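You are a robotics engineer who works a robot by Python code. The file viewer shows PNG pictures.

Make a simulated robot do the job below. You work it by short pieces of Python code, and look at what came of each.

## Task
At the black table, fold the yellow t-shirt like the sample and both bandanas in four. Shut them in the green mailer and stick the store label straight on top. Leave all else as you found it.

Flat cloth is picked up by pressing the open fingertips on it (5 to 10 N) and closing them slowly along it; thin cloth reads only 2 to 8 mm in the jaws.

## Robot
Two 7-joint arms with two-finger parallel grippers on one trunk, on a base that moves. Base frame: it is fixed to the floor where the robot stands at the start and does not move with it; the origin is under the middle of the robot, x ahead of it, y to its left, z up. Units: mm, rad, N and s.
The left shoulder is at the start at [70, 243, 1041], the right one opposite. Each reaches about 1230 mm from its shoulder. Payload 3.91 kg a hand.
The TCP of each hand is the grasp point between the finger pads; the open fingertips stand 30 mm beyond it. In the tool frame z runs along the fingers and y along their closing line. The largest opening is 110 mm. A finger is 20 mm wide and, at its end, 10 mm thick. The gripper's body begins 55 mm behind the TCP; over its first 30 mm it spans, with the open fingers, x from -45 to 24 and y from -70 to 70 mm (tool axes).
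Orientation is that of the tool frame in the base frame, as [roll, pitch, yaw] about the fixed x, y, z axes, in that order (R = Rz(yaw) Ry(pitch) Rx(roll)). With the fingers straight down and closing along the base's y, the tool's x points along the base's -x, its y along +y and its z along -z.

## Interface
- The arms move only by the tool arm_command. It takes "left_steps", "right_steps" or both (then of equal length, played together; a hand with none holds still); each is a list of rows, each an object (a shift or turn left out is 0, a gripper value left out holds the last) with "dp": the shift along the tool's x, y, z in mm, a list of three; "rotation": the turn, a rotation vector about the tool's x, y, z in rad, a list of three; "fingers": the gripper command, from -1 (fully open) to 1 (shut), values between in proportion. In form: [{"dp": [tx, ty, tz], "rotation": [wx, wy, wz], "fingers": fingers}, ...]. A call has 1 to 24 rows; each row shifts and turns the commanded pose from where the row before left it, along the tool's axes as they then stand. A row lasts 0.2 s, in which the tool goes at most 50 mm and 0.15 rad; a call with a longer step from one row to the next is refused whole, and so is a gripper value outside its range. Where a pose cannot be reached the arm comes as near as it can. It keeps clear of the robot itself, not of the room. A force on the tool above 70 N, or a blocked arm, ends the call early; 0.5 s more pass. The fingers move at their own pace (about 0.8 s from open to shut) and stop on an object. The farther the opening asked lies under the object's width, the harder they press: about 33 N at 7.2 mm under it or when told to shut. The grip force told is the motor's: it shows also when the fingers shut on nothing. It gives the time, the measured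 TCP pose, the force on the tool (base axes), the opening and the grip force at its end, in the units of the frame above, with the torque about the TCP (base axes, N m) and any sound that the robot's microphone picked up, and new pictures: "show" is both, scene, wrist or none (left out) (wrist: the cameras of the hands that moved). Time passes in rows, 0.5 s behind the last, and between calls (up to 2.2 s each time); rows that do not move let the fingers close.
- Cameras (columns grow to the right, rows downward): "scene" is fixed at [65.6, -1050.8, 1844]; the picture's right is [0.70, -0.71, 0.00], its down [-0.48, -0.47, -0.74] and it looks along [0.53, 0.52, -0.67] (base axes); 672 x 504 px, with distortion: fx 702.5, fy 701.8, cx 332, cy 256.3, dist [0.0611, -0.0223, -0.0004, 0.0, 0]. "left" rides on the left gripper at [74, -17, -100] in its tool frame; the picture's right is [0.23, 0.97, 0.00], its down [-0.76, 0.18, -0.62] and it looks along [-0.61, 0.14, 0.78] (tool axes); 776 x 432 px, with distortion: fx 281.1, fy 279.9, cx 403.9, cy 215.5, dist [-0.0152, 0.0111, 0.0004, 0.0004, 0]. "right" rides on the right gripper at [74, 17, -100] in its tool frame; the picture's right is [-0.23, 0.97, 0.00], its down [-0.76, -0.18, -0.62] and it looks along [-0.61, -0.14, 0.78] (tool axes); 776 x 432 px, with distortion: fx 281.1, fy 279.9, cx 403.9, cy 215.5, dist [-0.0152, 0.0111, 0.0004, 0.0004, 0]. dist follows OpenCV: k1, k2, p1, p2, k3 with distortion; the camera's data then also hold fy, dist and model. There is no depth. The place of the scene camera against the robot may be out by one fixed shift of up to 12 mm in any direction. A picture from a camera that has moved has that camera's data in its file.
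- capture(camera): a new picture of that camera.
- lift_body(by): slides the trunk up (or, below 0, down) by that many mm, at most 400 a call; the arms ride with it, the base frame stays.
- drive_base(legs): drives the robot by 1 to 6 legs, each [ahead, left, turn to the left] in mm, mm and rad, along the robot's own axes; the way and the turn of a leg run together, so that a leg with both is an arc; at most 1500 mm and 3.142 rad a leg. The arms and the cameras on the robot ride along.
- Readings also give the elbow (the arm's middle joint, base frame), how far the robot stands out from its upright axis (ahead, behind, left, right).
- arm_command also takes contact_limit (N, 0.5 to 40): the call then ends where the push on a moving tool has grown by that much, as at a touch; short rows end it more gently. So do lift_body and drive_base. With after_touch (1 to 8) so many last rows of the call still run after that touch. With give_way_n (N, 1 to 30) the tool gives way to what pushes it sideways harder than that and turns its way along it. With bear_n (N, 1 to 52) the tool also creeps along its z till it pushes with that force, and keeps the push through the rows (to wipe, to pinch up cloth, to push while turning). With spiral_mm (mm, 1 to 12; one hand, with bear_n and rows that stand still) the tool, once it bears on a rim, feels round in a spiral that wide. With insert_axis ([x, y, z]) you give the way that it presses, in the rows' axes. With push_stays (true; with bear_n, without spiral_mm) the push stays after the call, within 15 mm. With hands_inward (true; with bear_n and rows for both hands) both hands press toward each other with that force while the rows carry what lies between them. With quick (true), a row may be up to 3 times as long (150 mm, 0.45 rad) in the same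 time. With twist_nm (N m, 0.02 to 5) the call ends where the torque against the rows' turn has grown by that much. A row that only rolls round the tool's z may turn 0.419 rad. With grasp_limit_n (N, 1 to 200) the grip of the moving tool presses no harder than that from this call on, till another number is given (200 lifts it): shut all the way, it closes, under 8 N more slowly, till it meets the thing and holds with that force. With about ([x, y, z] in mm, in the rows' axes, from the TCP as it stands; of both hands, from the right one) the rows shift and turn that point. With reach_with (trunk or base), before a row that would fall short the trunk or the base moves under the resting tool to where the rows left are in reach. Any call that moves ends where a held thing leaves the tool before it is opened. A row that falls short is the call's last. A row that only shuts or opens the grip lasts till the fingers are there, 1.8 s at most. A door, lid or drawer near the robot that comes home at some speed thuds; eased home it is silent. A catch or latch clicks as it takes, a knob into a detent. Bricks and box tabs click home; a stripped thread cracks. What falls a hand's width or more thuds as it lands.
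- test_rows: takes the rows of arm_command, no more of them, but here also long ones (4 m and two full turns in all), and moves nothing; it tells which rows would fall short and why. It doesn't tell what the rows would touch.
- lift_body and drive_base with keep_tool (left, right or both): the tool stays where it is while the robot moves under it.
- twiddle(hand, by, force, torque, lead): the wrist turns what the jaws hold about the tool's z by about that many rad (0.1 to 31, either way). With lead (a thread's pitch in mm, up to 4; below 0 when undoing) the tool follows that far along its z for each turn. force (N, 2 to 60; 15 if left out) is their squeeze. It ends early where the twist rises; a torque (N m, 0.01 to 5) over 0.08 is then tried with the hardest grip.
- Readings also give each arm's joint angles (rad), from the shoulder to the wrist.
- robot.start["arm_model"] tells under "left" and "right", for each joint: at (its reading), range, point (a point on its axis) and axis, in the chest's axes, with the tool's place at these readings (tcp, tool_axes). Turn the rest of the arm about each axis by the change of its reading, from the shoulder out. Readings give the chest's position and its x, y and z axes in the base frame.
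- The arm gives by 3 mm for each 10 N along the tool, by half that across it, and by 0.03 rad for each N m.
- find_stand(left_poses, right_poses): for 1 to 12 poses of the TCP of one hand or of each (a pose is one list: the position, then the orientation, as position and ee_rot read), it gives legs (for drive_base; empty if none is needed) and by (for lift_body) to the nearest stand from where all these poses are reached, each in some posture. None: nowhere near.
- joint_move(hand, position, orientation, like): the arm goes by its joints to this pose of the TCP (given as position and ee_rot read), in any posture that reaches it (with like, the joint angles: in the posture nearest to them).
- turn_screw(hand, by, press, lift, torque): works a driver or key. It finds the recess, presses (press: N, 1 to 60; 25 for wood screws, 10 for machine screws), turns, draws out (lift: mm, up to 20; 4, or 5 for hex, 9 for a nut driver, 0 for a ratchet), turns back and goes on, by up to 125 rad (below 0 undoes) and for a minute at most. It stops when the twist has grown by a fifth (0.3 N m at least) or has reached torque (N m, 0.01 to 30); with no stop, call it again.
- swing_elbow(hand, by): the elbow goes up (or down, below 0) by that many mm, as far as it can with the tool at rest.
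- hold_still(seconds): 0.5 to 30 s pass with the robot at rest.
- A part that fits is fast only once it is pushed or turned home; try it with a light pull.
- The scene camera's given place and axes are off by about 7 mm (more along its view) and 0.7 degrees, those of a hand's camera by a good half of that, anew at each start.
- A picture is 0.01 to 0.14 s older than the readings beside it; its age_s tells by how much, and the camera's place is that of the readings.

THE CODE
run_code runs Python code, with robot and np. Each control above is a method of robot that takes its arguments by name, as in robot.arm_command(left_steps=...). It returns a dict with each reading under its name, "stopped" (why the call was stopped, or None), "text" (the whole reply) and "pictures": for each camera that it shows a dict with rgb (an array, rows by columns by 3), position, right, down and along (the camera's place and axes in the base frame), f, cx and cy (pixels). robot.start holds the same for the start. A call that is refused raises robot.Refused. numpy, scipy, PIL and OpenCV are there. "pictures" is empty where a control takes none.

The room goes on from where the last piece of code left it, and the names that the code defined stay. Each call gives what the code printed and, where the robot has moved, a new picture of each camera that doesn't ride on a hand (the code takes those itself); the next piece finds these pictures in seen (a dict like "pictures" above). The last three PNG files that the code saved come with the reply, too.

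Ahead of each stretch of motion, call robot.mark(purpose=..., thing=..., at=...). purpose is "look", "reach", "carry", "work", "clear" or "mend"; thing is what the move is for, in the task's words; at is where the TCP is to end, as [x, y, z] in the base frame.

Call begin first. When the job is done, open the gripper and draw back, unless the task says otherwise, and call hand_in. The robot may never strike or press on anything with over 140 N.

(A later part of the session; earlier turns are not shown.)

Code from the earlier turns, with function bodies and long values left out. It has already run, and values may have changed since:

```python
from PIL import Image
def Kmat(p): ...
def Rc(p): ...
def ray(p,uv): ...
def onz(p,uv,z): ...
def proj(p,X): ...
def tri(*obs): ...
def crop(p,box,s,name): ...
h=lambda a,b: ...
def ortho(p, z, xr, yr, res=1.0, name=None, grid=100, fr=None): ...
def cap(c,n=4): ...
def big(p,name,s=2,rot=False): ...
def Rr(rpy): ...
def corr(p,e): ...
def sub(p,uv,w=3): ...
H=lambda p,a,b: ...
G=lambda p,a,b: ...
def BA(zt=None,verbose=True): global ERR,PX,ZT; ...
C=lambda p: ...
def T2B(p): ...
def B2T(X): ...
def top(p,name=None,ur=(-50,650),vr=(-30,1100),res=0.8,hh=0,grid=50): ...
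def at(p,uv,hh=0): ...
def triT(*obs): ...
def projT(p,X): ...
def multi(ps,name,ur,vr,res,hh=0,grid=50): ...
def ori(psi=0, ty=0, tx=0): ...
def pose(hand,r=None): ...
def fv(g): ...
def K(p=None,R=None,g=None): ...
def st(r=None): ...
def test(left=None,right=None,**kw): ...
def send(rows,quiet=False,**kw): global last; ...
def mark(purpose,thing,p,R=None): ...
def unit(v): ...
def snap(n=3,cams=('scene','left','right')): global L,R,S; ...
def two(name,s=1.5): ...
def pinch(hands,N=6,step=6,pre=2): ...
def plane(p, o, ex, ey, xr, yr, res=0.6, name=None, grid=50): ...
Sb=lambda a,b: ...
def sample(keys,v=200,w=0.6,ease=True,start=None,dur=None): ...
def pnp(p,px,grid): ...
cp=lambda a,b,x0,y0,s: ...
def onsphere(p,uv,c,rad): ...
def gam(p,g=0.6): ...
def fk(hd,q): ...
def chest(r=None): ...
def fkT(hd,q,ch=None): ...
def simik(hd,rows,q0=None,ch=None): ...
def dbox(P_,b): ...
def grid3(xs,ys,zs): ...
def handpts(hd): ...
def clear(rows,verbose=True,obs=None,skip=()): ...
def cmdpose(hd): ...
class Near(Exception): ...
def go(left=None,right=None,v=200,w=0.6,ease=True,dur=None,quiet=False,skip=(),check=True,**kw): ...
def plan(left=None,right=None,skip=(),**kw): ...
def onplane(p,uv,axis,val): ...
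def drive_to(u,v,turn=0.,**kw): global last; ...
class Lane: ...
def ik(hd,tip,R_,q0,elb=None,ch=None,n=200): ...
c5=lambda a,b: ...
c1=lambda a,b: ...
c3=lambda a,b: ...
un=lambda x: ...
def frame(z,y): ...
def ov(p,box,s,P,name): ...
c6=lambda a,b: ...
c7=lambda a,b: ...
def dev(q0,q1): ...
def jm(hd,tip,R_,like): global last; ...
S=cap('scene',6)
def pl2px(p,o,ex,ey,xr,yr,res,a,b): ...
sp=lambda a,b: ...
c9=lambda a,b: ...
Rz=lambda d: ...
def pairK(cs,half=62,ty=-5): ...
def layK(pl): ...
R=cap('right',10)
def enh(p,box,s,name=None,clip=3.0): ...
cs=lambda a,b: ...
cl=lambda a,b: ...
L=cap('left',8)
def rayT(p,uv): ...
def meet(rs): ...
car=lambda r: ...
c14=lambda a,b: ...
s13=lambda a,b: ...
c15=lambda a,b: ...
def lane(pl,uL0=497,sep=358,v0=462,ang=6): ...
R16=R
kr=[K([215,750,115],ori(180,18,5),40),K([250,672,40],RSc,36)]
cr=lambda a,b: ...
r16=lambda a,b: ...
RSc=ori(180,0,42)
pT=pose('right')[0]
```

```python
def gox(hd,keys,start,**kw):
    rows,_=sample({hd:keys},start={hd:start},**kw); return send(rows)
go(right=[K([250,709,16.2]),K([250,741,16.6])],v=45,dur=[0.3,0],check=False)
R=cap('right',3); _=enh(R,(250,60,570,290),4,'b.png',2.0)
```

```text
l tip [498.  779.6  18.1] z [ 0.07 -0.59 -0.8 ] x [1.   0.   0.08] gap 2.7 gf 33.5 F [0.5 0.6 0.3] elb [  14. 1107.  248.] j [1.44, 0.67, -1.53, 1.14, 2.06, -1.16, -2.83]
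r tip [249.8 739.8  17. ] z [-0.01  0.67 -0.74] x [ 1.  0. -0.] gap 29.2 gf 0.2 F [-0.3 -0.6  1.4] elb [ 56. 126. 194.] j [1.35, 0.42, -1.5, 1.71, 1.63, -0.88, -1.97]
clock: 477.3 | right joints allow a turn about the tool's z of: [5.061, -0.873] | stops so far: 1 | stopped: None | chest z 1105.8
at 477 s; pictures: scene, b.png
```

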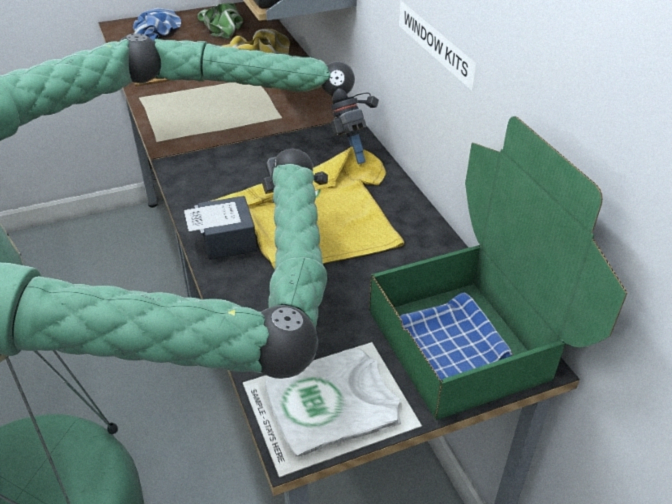

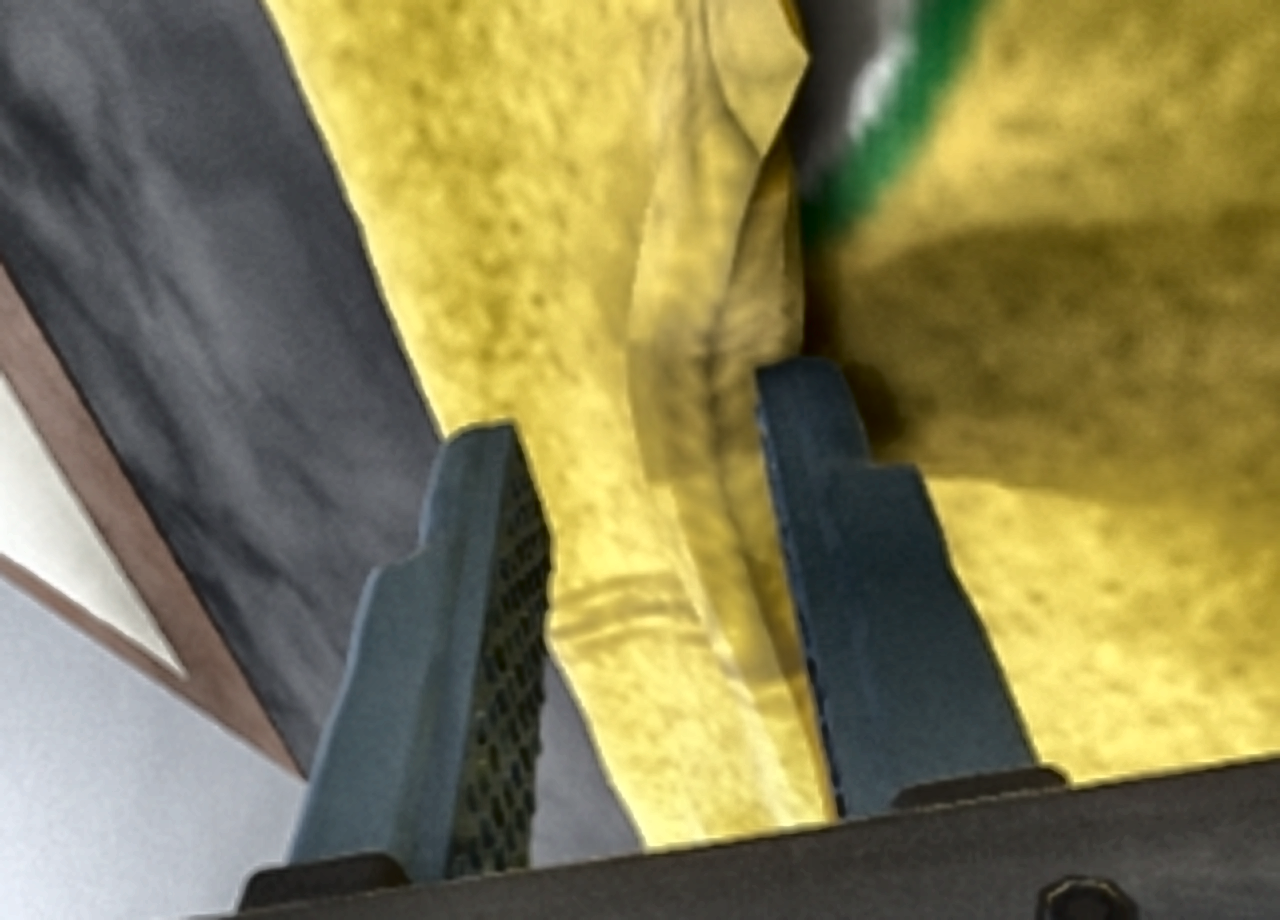

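```python
go(right=[K([250,746,13.5],ori(180,0,22),40),K([250,750,6.8],ori(180,0,5),42)],v=60,w=0.5,check=False,quiet=True)
R=cap('right',2); a=enh(R,(250,60,570,290),2,None,2.0)
go(right=[K([250,747,6.2],None,14),K(None,None,0)],dur=[0.9,0.7],ease=False,check=False)
R=cap('right',2); b=enh(R,(250,60,570,290),2,None,2.0); Image.fromarray(np.hstack([a,b])).save('a.png')
```

```text
l tip [497.4 779.4  18. ] z [ 0.07 -0.59 -0.8 ] x [1.   0.   0.08] gap 2.7 gf 32.2 F [0.3 0.8 0.1] elb [  14. 1107.  248.] j [1.44, 0.67, -1.53, 1.15, 2.05, -1.16, -2.82]
r tip [250.4 747.    6. ] z [ 0.   0.1 -1. ] x [ 1. -0.  0.] gap 2.7 gf 5.2 F [ 0.2 -0.2  0.5] elb [ 99. 246. 302.] j [1.58, 0.19, -1.71, 1.57, 1.59, -1.34, -1.78]
clock: 491.2 | right joints allow a turn about the tool's z of: [4.712, -1.222] | stops so far: 1 | stopped: None | chest z 1105.7
at 491 s; pictures: scene, a.png
```

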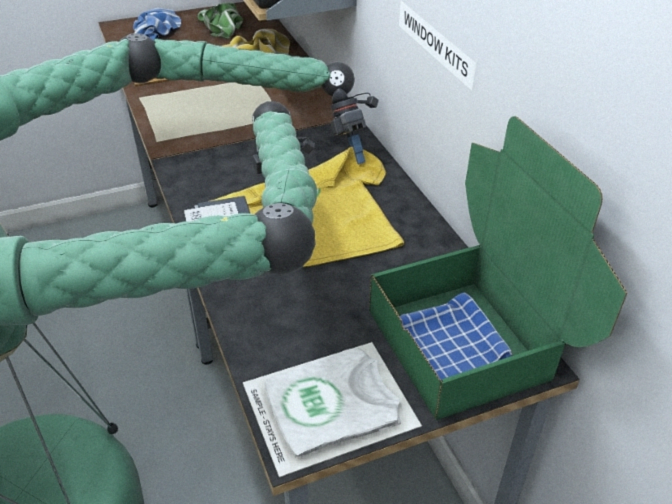

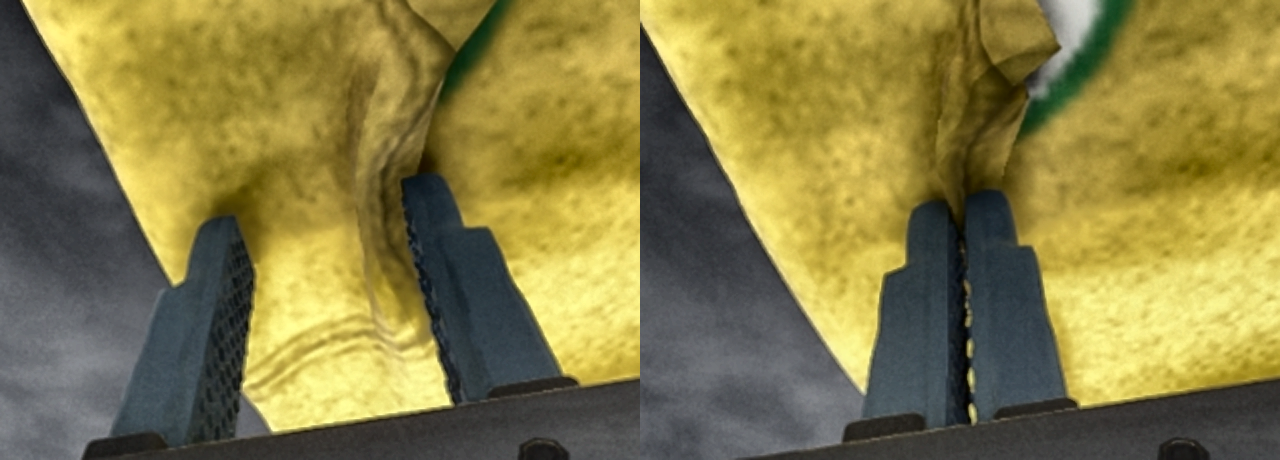

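```python
kr=[K([249,760,42],ori(180,0,0)),K([243,803,62],ori(180,0,-12)),K([236,848,44],ori(180,0,-22)),K([232,870,20],ori(180,0,-26))]
if plan(right=kr,v=80,w=0.5,skip=('shelf',)):
    mark('work','yellow t-shirt, unfold the collar',[232,870,20],ori(180,0,-26))
    go(right=kr,v=80,w=0.5,skip=('shelf',)); snap(2); two('a.png',1.3); multi([S,R],'b.png',(50,600),(400,950),0.8,hh=3)
```

```text
near: {} end q/elbow/min elbow h: {'right': ([1.66, -0.28, -1.86, 1.11, 1.68, -1.77, -1.8], [78.0, 504.0, 335.0], 308)}
13 rows: right hand would fall short: row 12, 13 (row 12: the arm would meet the other arm; short by 16.0 mm and 0.035 rad; the last pose is in reach with the trunk moved by 100.0 mm; with reach_with the robot looks for a place from which the rows are in reach)
at 491 s; pictures: scene
```

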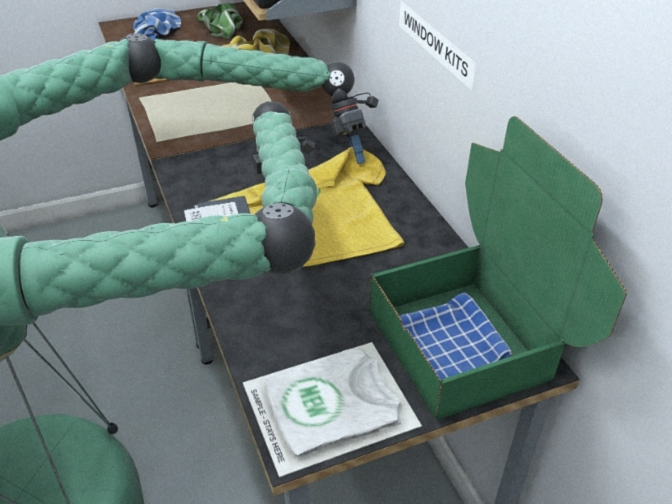

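```python
for tl in (-12,-6,0):
    kr=[K([249,760,42],ori(180,0,2)),K([243,803,62],ori(180,0,tl/2)),K([236,848,44],ori(180,0,tl)),K([232,870,20],ori(180,0,tl))]
    if plan(right=kr,v=80,w=0.5,skip=('shelf',)):
        mark('work','yellow t-shirt, unfold the collar',[232,870,20],ori(180,0,tl))
        go(right=kr,v=80,w=0.5,skip=('shelf',)); snap(2); two('a.png',1.3); multi([S,R],'b.png',(50,600),(400,950),0.8,hh=3); break
```

```text
near: {} end q/elbow/min elbow h: {'right': ([1.64, -0.16, -1.78, 1.25, 1.66, -1.59, -1.76], [96.0, 443.0, 329.0], 307)}
12 rows: every row is in reach
l tip [497.3 779.4  18.1] z [ 0.07 -0.59 -0.8 ] x [1.   0.   0.08] gap 2.7 gf 32.5 F [0.1 0.8 0.4] elb [  14. 1106.  250.] j [1.45, 0.67, -1.54, 1.15, 2.06, -1.16, -2.82]
r tip [231.5 870.1  18.7] z [ 0.   -0.21 -0.98] x [ 1. -0.  0.] gap 2.7 gf 5.2 F [ 0.1 -0.3  0.4] elb [ 91. 436. 331.] j [1.64, -0.16, -1.78, 1.25, 1.65, -1.59, -1.75]
clock: 494.1 | right joints allow a turn about the tool's z of: [4.887, -1.222] | stops so far: 1 | stopped: None | chest z 1106.0
at 494 s; pictures: scene, a.png, b.png
```

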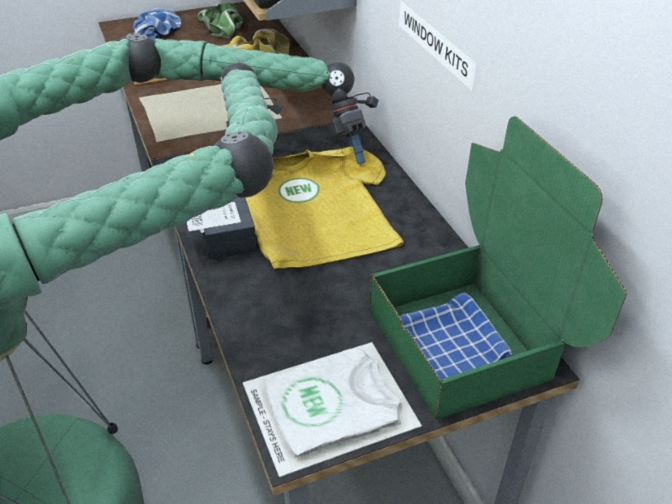

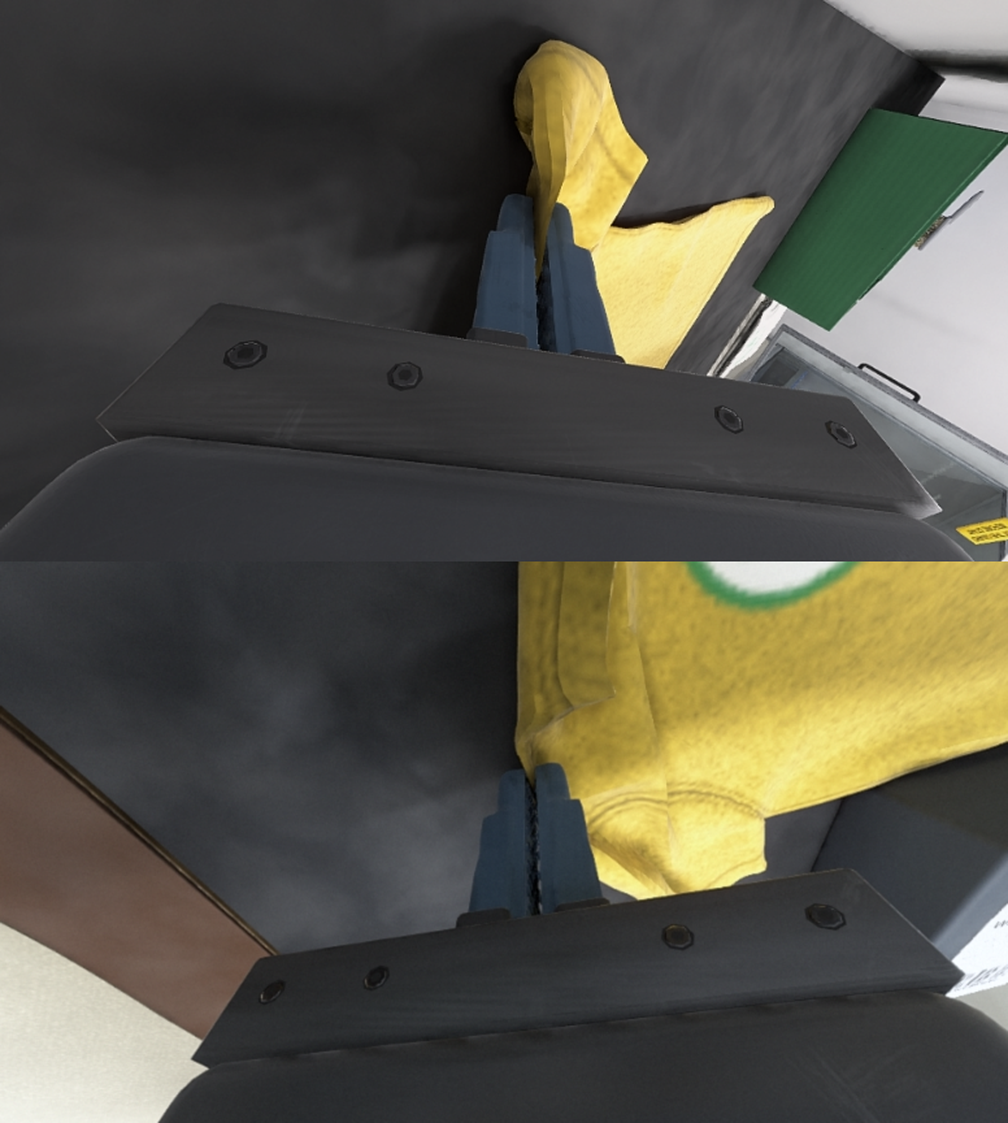

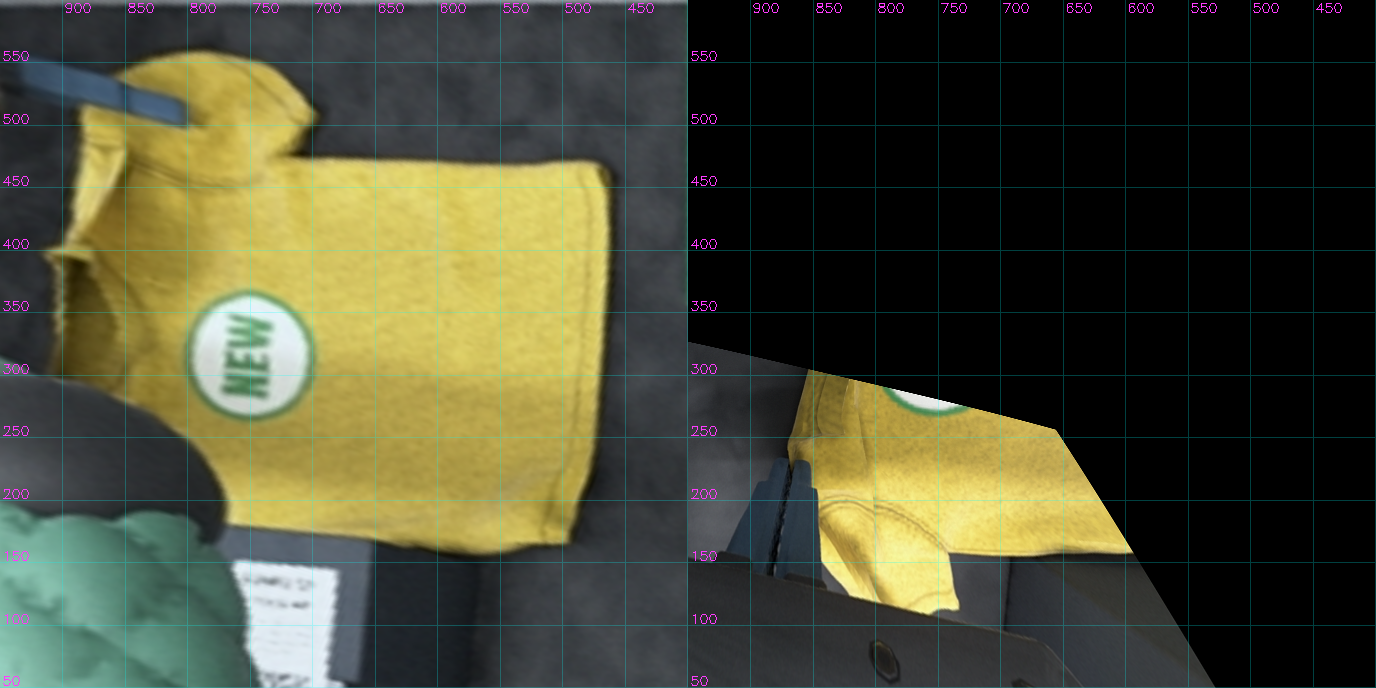

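```python
kl=[K([497,783,19],None,30),K([494,825,20],ori(-180,5,-22),30),K([485,840,70],ori(-178,5,-12),40)]
kr=[K([231,874,14]),K([230,882,9]),K()]
print(plan(left=kl,right=kr,v=80,w=0.5,dur=[0.5,0,0]))
mark('clear','yellow t-shirt, far sleeve',[485,840,70],ori(-178,5,-12))
go(left=kl,right=kr,v=80,w=0.5,dur=[0.5,0,0],skip=('shelf',)); snap(2); two('a.png',1.3); multi([S,L],'b.png',(50,600),(400,950),0.8,hh=3)
```

```text
near: {('left', 'fore', 'shelf'): (22, 8)} end q/elbow/min elbow h: {'left': ([1.65, 0.69, -1.72, 1.25, 1.78, -1.3, -2.58], [17.0, 1122.0, 326.0], 243), 'right': ([1.63, -0.19, -1.78, 1.22, 1.64, -1.58, -1.75], [93.0, 456.0, 322.0], 322)}
10 rows: every row is in reach
False
l tip [484.1 841.3  70.5] z [ 0.09 -0.21 -0.97] x [1.   0.03 0.09] gap 38.5 gf 0.0 F [0.3 1.  0.7] elb [  10. 1116.  329.] j [1.64, 0.69, -1.71, 1.25, 1.78, -1.31, -2.58]
r tip [229.9 881.8   9.7] z [ 0.   -0.21 -0.98] x [ 1. -0.  0.] gap 2.7 gf 6.0 F [-0.5 -0.1  0.4] elb [ 87. 449. 328.] j [1.64, -0.18, -1.79, 1.23, 1.66, -1.58, -1.75]
clock: 497.6 | left joints allow a turn about the tool's z of: [0.349, -5.76] | right joints allow a turn about the tool's z of: [4.887, -1.222] | stops so far: 1 | stopped: None | chest z 1105.6
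at 498 s; pictures: scene, a.png, b.png
```

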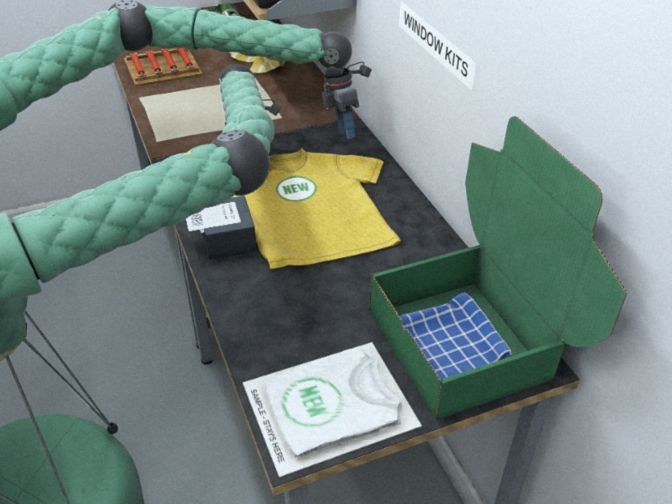

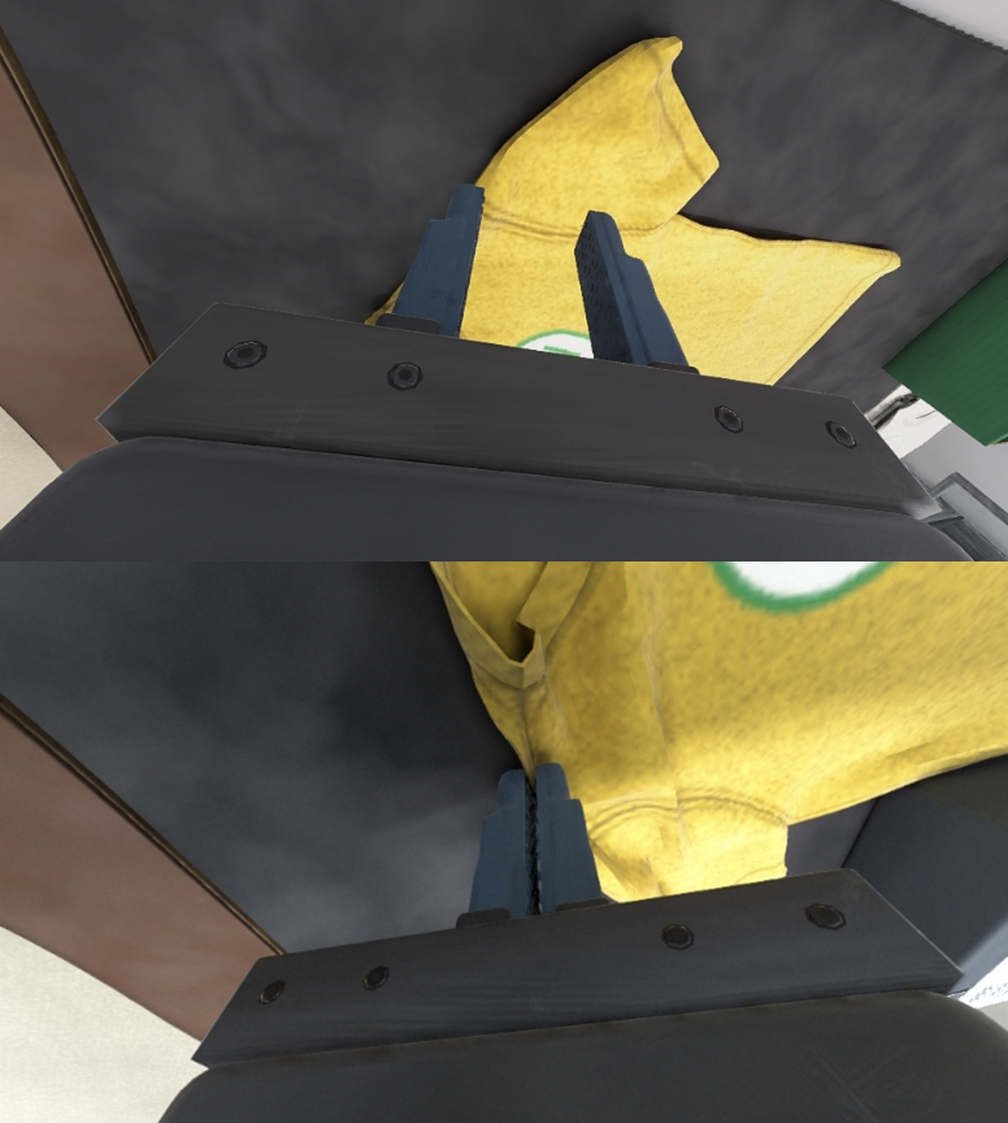

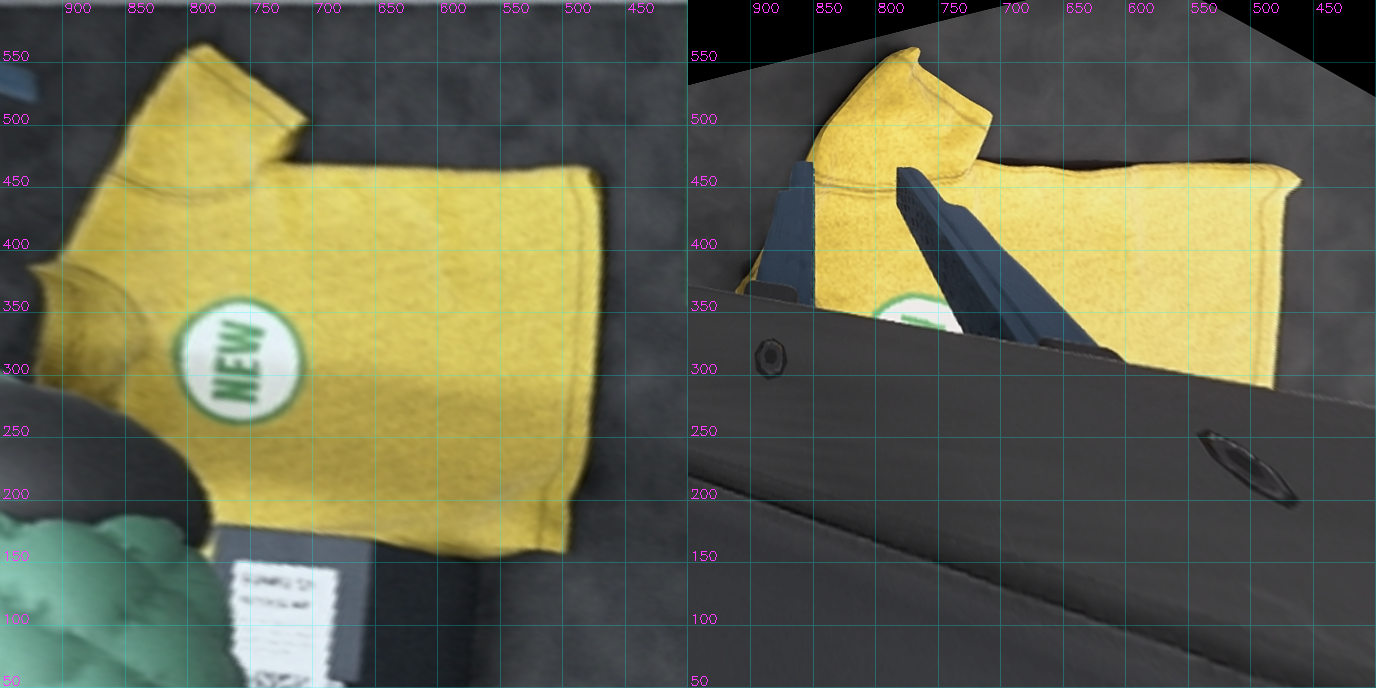

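```python
kr=[K([230,886,10],None,24),K([230,898,45],ori(178,0,-8),30),K([250,720,130],ori(140,0,0),70),K([228,520,95],ori(90,0),90)]
kl=[K(),K([478,840,85],ori(-172,4,-8),45),K([380,850,110],ori(-132,0),75),K([228,838,95],ori(-90,0),90)]
if plan(left=kl,right=kr,v=170,w=0.65,dur=[0.5,0.5,0,0],skip=('shelf',)):
    mark('reach','yellow t-shirt, side fold line',[225,512,0],ori(90,0))
    go(left=kl,right=kr,v=170,w=0.65,dur=[0.5,0.5,0,0],skip=('shelf',)); snap(3); two('a.png',1.3); multi([S,L,R],'b.png',(50,600),(440,950),0.9,hh=3)
```

```text
near: {} end q/elbow/min elbow h: {'left': ([1.85, 0.94, -1.87, 1.94, 1.68, -1.44, -0.59], [-85.0, 1225.0, 379.0], 322), 'right': ([1.76, 0.57, -1.77, 1.89, 1.69, -1.43, -0.29], [31.0, 59.0, 387.0], 325)}
19 rows: every row is in reach
l tip [228.1 837.3  94. ] z [ 0.  0. -1.] x [0. 1. 0.] gap 89.1 gf 0.0 F [0.1 0.8 0.5] elb [ -96. 1221.  388.] j [1.86, 0.95, -1.9, 1.94, 1.68, -1.43, -0.61]
r tip [229.1 520.6  95.3] z [-0.  0. -1.] x [-0. -1. -0.] gap 91.0 gf 0.0 F [ 0.1 -0.3  0.6] elb [ 30.  60. 388.] j [1.77, 0.56, -1.78, 1.85, 1.7, -1.43, -0.31]
clock: 502.8 | left joints allow a turn about the tool's z of: [2.269, -3.665] | right joints allow a turn about the tool's z of: [3.316, -2.618] | stops so far: 1 | stopped: None | chest z 1105.8
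at 503 s; pictures: scene, a.png, b.png
```

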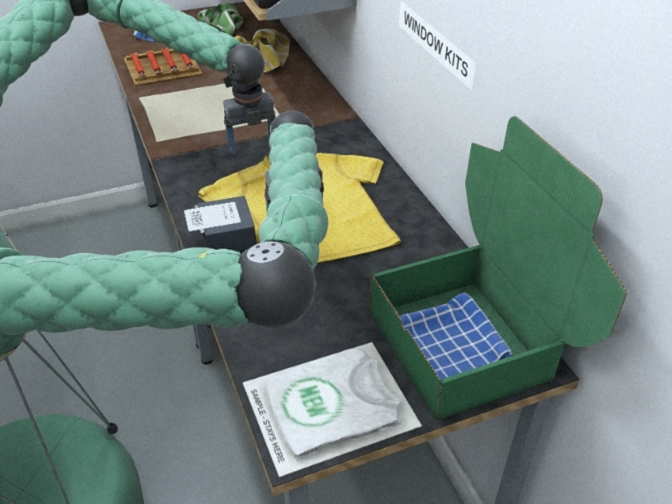

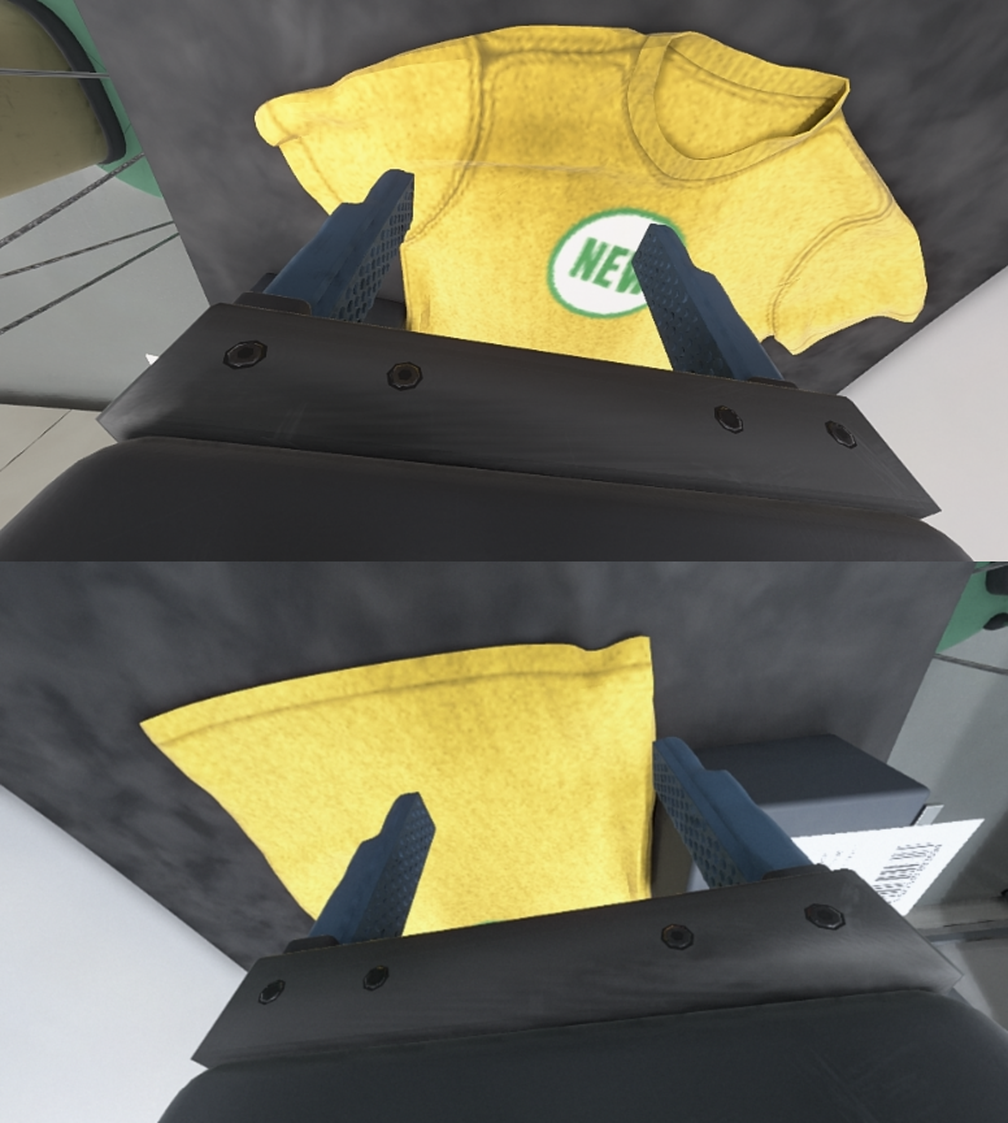

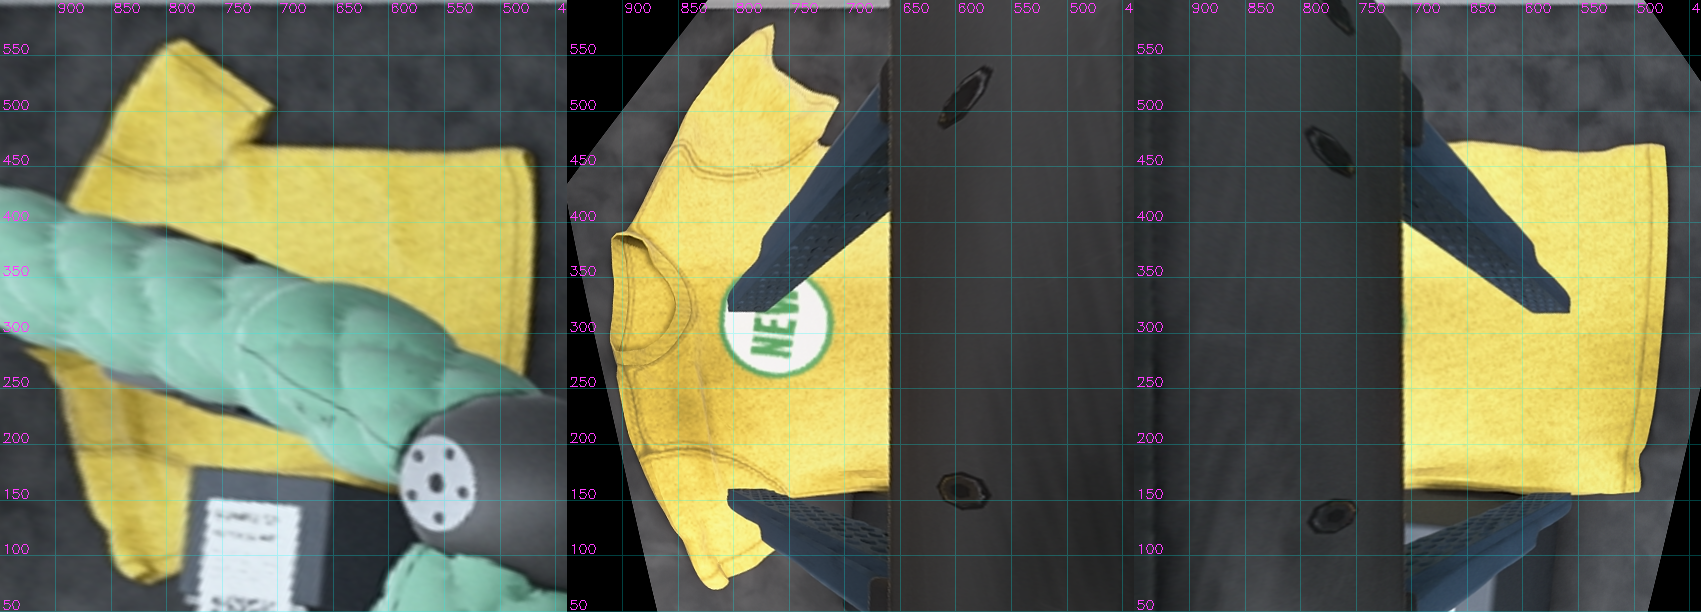

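```python
pLs=np.array([230,846,0.]); pRs=np.array([221,514,0.])
go(left=[K(pLs+[0,0,35],ori(-93,0)),K(pLs+[0,0,5])],right=[K(pRs+[0,0,35],ori(88,0)),K(pRs+[0,0,5])],v=[120,70],quiet=True)
pinch(['left','right'],N=8,pre=1,step=7)
snap(2); two('a.png',1.5)
```

```text
l tip [230.2 846.4  -1.6] z [-0.01 -0.   -1.  ] x [ 0.05  1.   -0.  ] gap 5.2 gf 33.2 F [1.3 0.5 6.8] elb [ -88. 1219.  347.] j [1.74, 0.95, -1.94, 1.92, 1.59, -1.32, -0.66]
r tip [220.8 513.8  -2.1] z [-0. -0. -1.] x [-0.03 -1.    0.  ] gap 4.3 gf 32.4 F [0.2 0.5 8.5] elb [ 35.  58. 338.] j [1.67, 0.56, -1.84, 1.86, 1.58, -1.34, -0.26]
clock: 508.8 | left joints allow a turn about the tool's z of: [2.269, -3.665] | right joints allow a turn about the tool's z of: [3.491, -2.618] | stops so far: 1 | stopped: None | chest z 1104.1
at 509 s; pictures: scene, a.png
```

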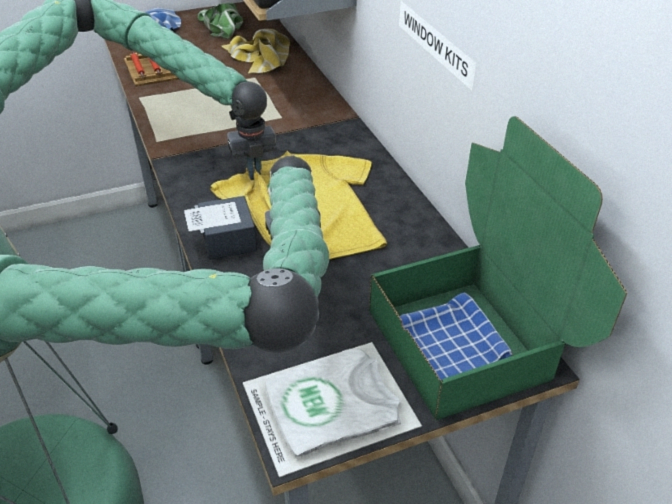

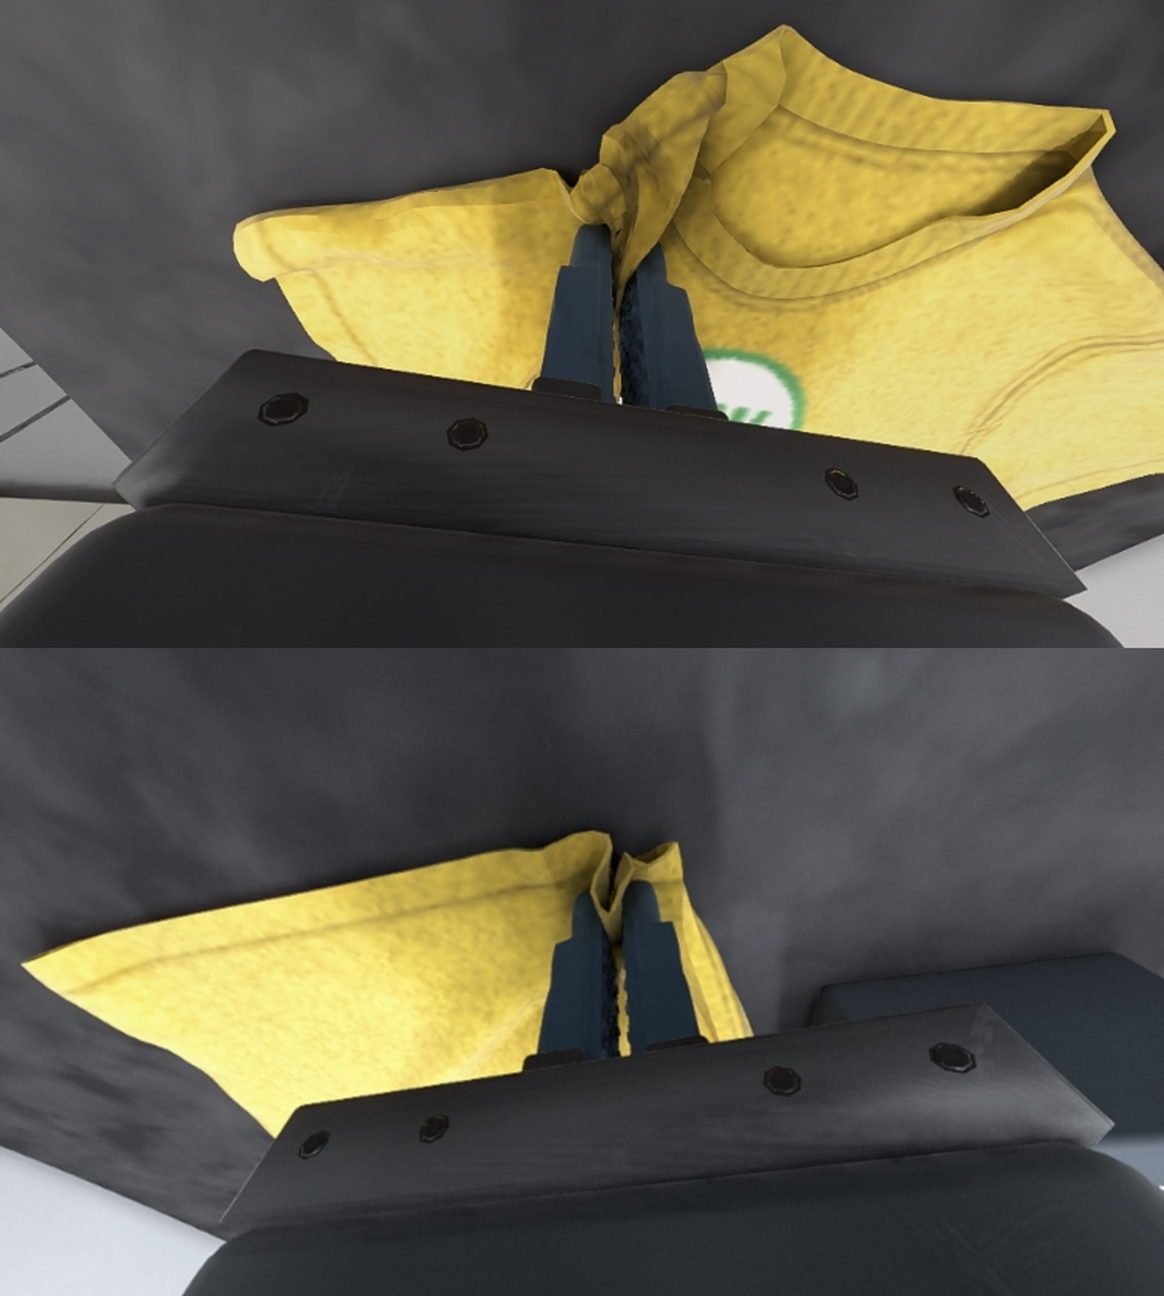

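```python
vl,vr=792,459
def sideK(pl,ty=0): return [K([u_,vl,hh],ori(-90,ty,-t)) for u_,hh,t in pl],[K([u_,vr,hh],ori(90,ty,t)) for u_,hh,t in pl]
kl=[K([232,846,35]),K([275,830,170],ori(-91,0)),K([305,vl,335],ori(-90,0))]
kr=[K([223,514,35]),K([271,497.5,170],ori(89,0)),K([305,vr,335],ori(90,0))]
if plan(left=kl,right=kr,v=120):
    mark('work','yellow t-shirt, fold the sides under',[305,vr,335],ori(90,0))
    go(left=kl,right=kr,v=[80,130,130]); robot.hold_still(seconds=1.5)
```

```text
near: {('right', 'hand', 'disp'): (16, 1)} end q/elbow/min elbow h: {'left': ([2.05, 0.75, -1.76, 1.62, 1.92, -1.7, -0.71], [-51.0, 1148.0, 485.0], 348), 'right': ([1.97, 0.56, -1.65, 1.57, 1.9, -1.7, -0.56], [3.0, 64.0, 486.0], 345)}
16 rows: every row is in reach
l tip [304.  791.6 335.4] z [-0.  0. -1.] x [0. 1. 0.] gap 5.2 gf 32.7 F [0.2 0.6 0.1] elb [ -54. 1146.  486.] j [2.04, 0.76, -1.75, 1.63, 1.91, -1.7, -0.7]
r tip [305.7 457.9 336.1] z [-0.  0. -1.] x [-0. -1. -0.] gap 4.3 gf 33.2 F [-0.4  0.2 -0.2] elb [  1.  58. 482.] j [1.96, 0.56, -1.64, 1.57, 1.9, -1.71, -0.56]
clock: 512.5 | left joints allow a turn about the tool's z of: [2.269, -4.014] | right joints allow a turn about the tool's z of: [3.84, -2.443] | stops so far: 1 | stopped: None | chest z 1105.8
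at 514 s; pictures: scene
```

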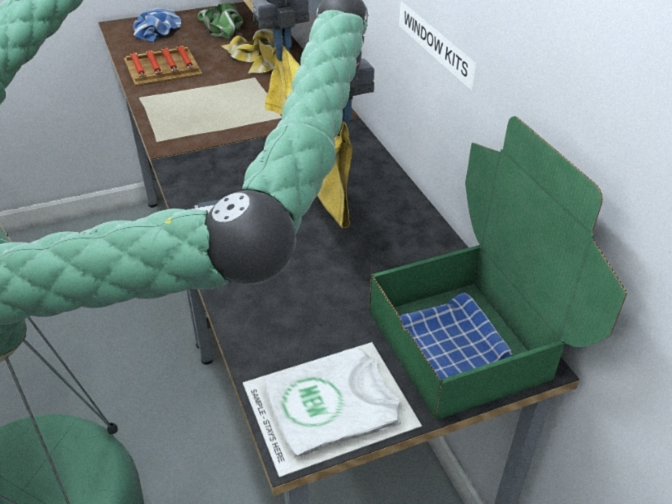

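```python
snap(3); S17,L17,R17=S,L,R; two('a.png',1.4); _=plane(S,[305,0,0],[0,-1,0],[0,0,1],(-920,-380),(-10,420),0.55,'b.png')
```

```text
at 514 s; pictures: a.png, b.png
```

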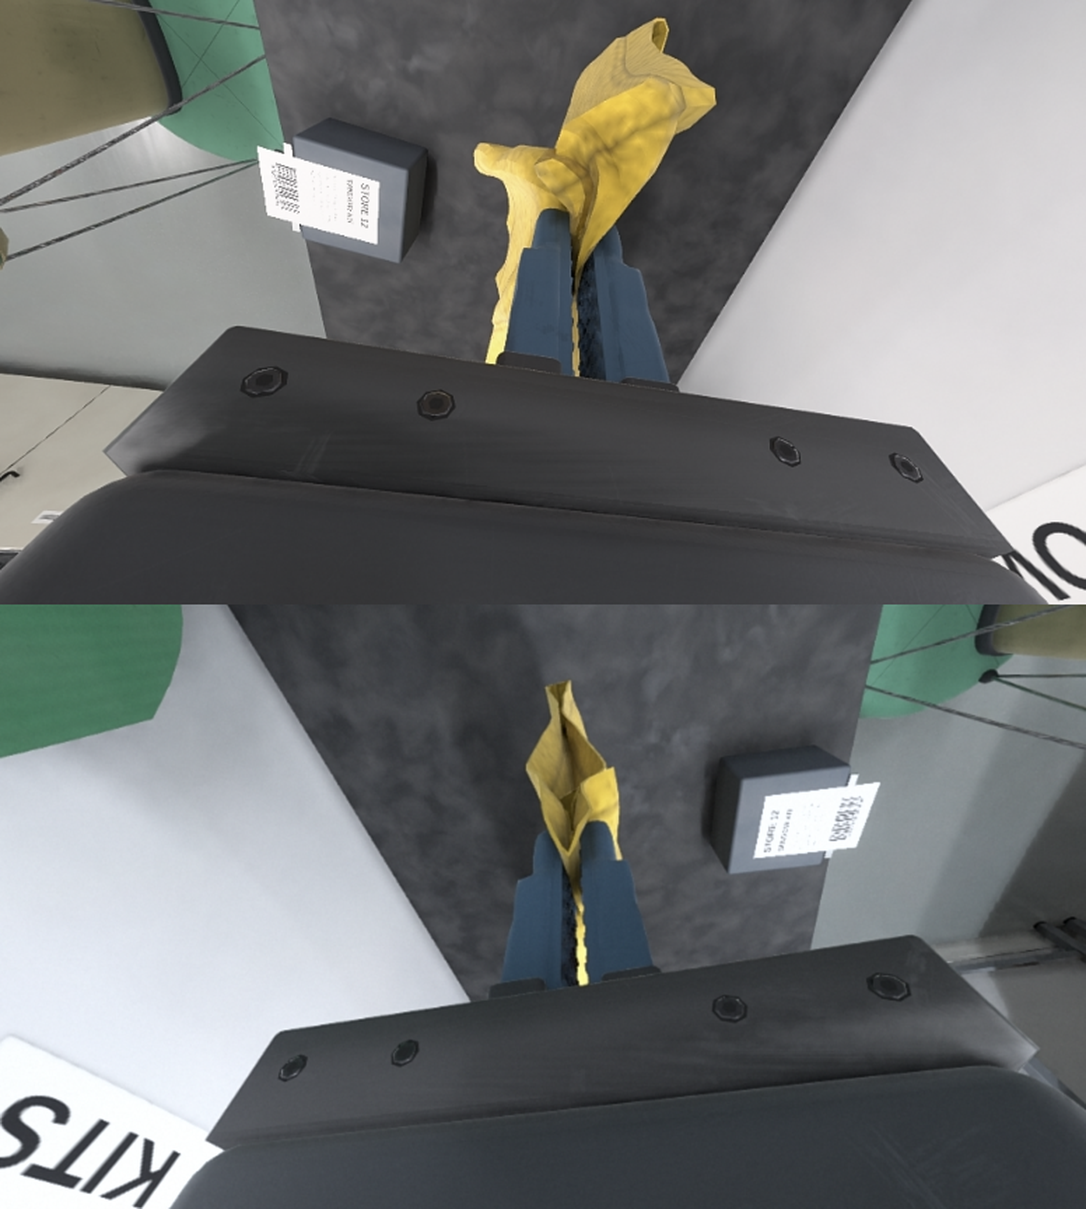

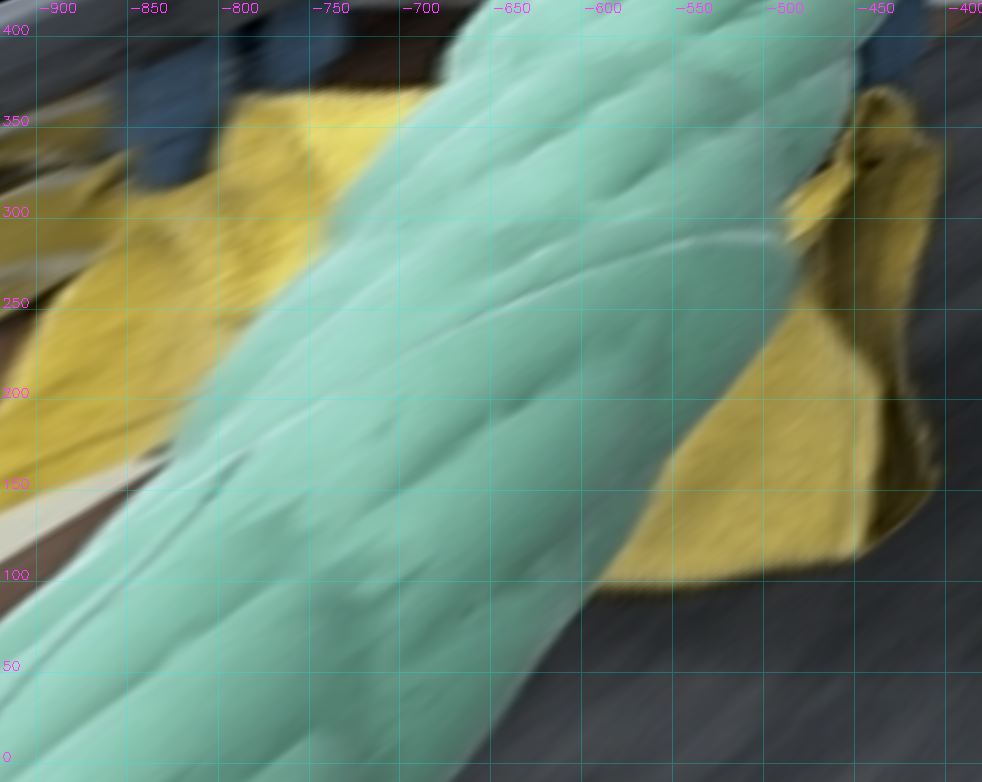

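```python
R=cap('right',8); L=cap('left',6); S=cap('scene',6)
_=enh(R,(355,40,465,240),5,'a.png',2.0); _=enh(S,(255,35,375,240),5,'b.png',2.0); _=enh(L,(325,0,525,220),5,'c.png',2.0)
```

```text
at 514 s; pictures: a.png, b.png, c.png
```

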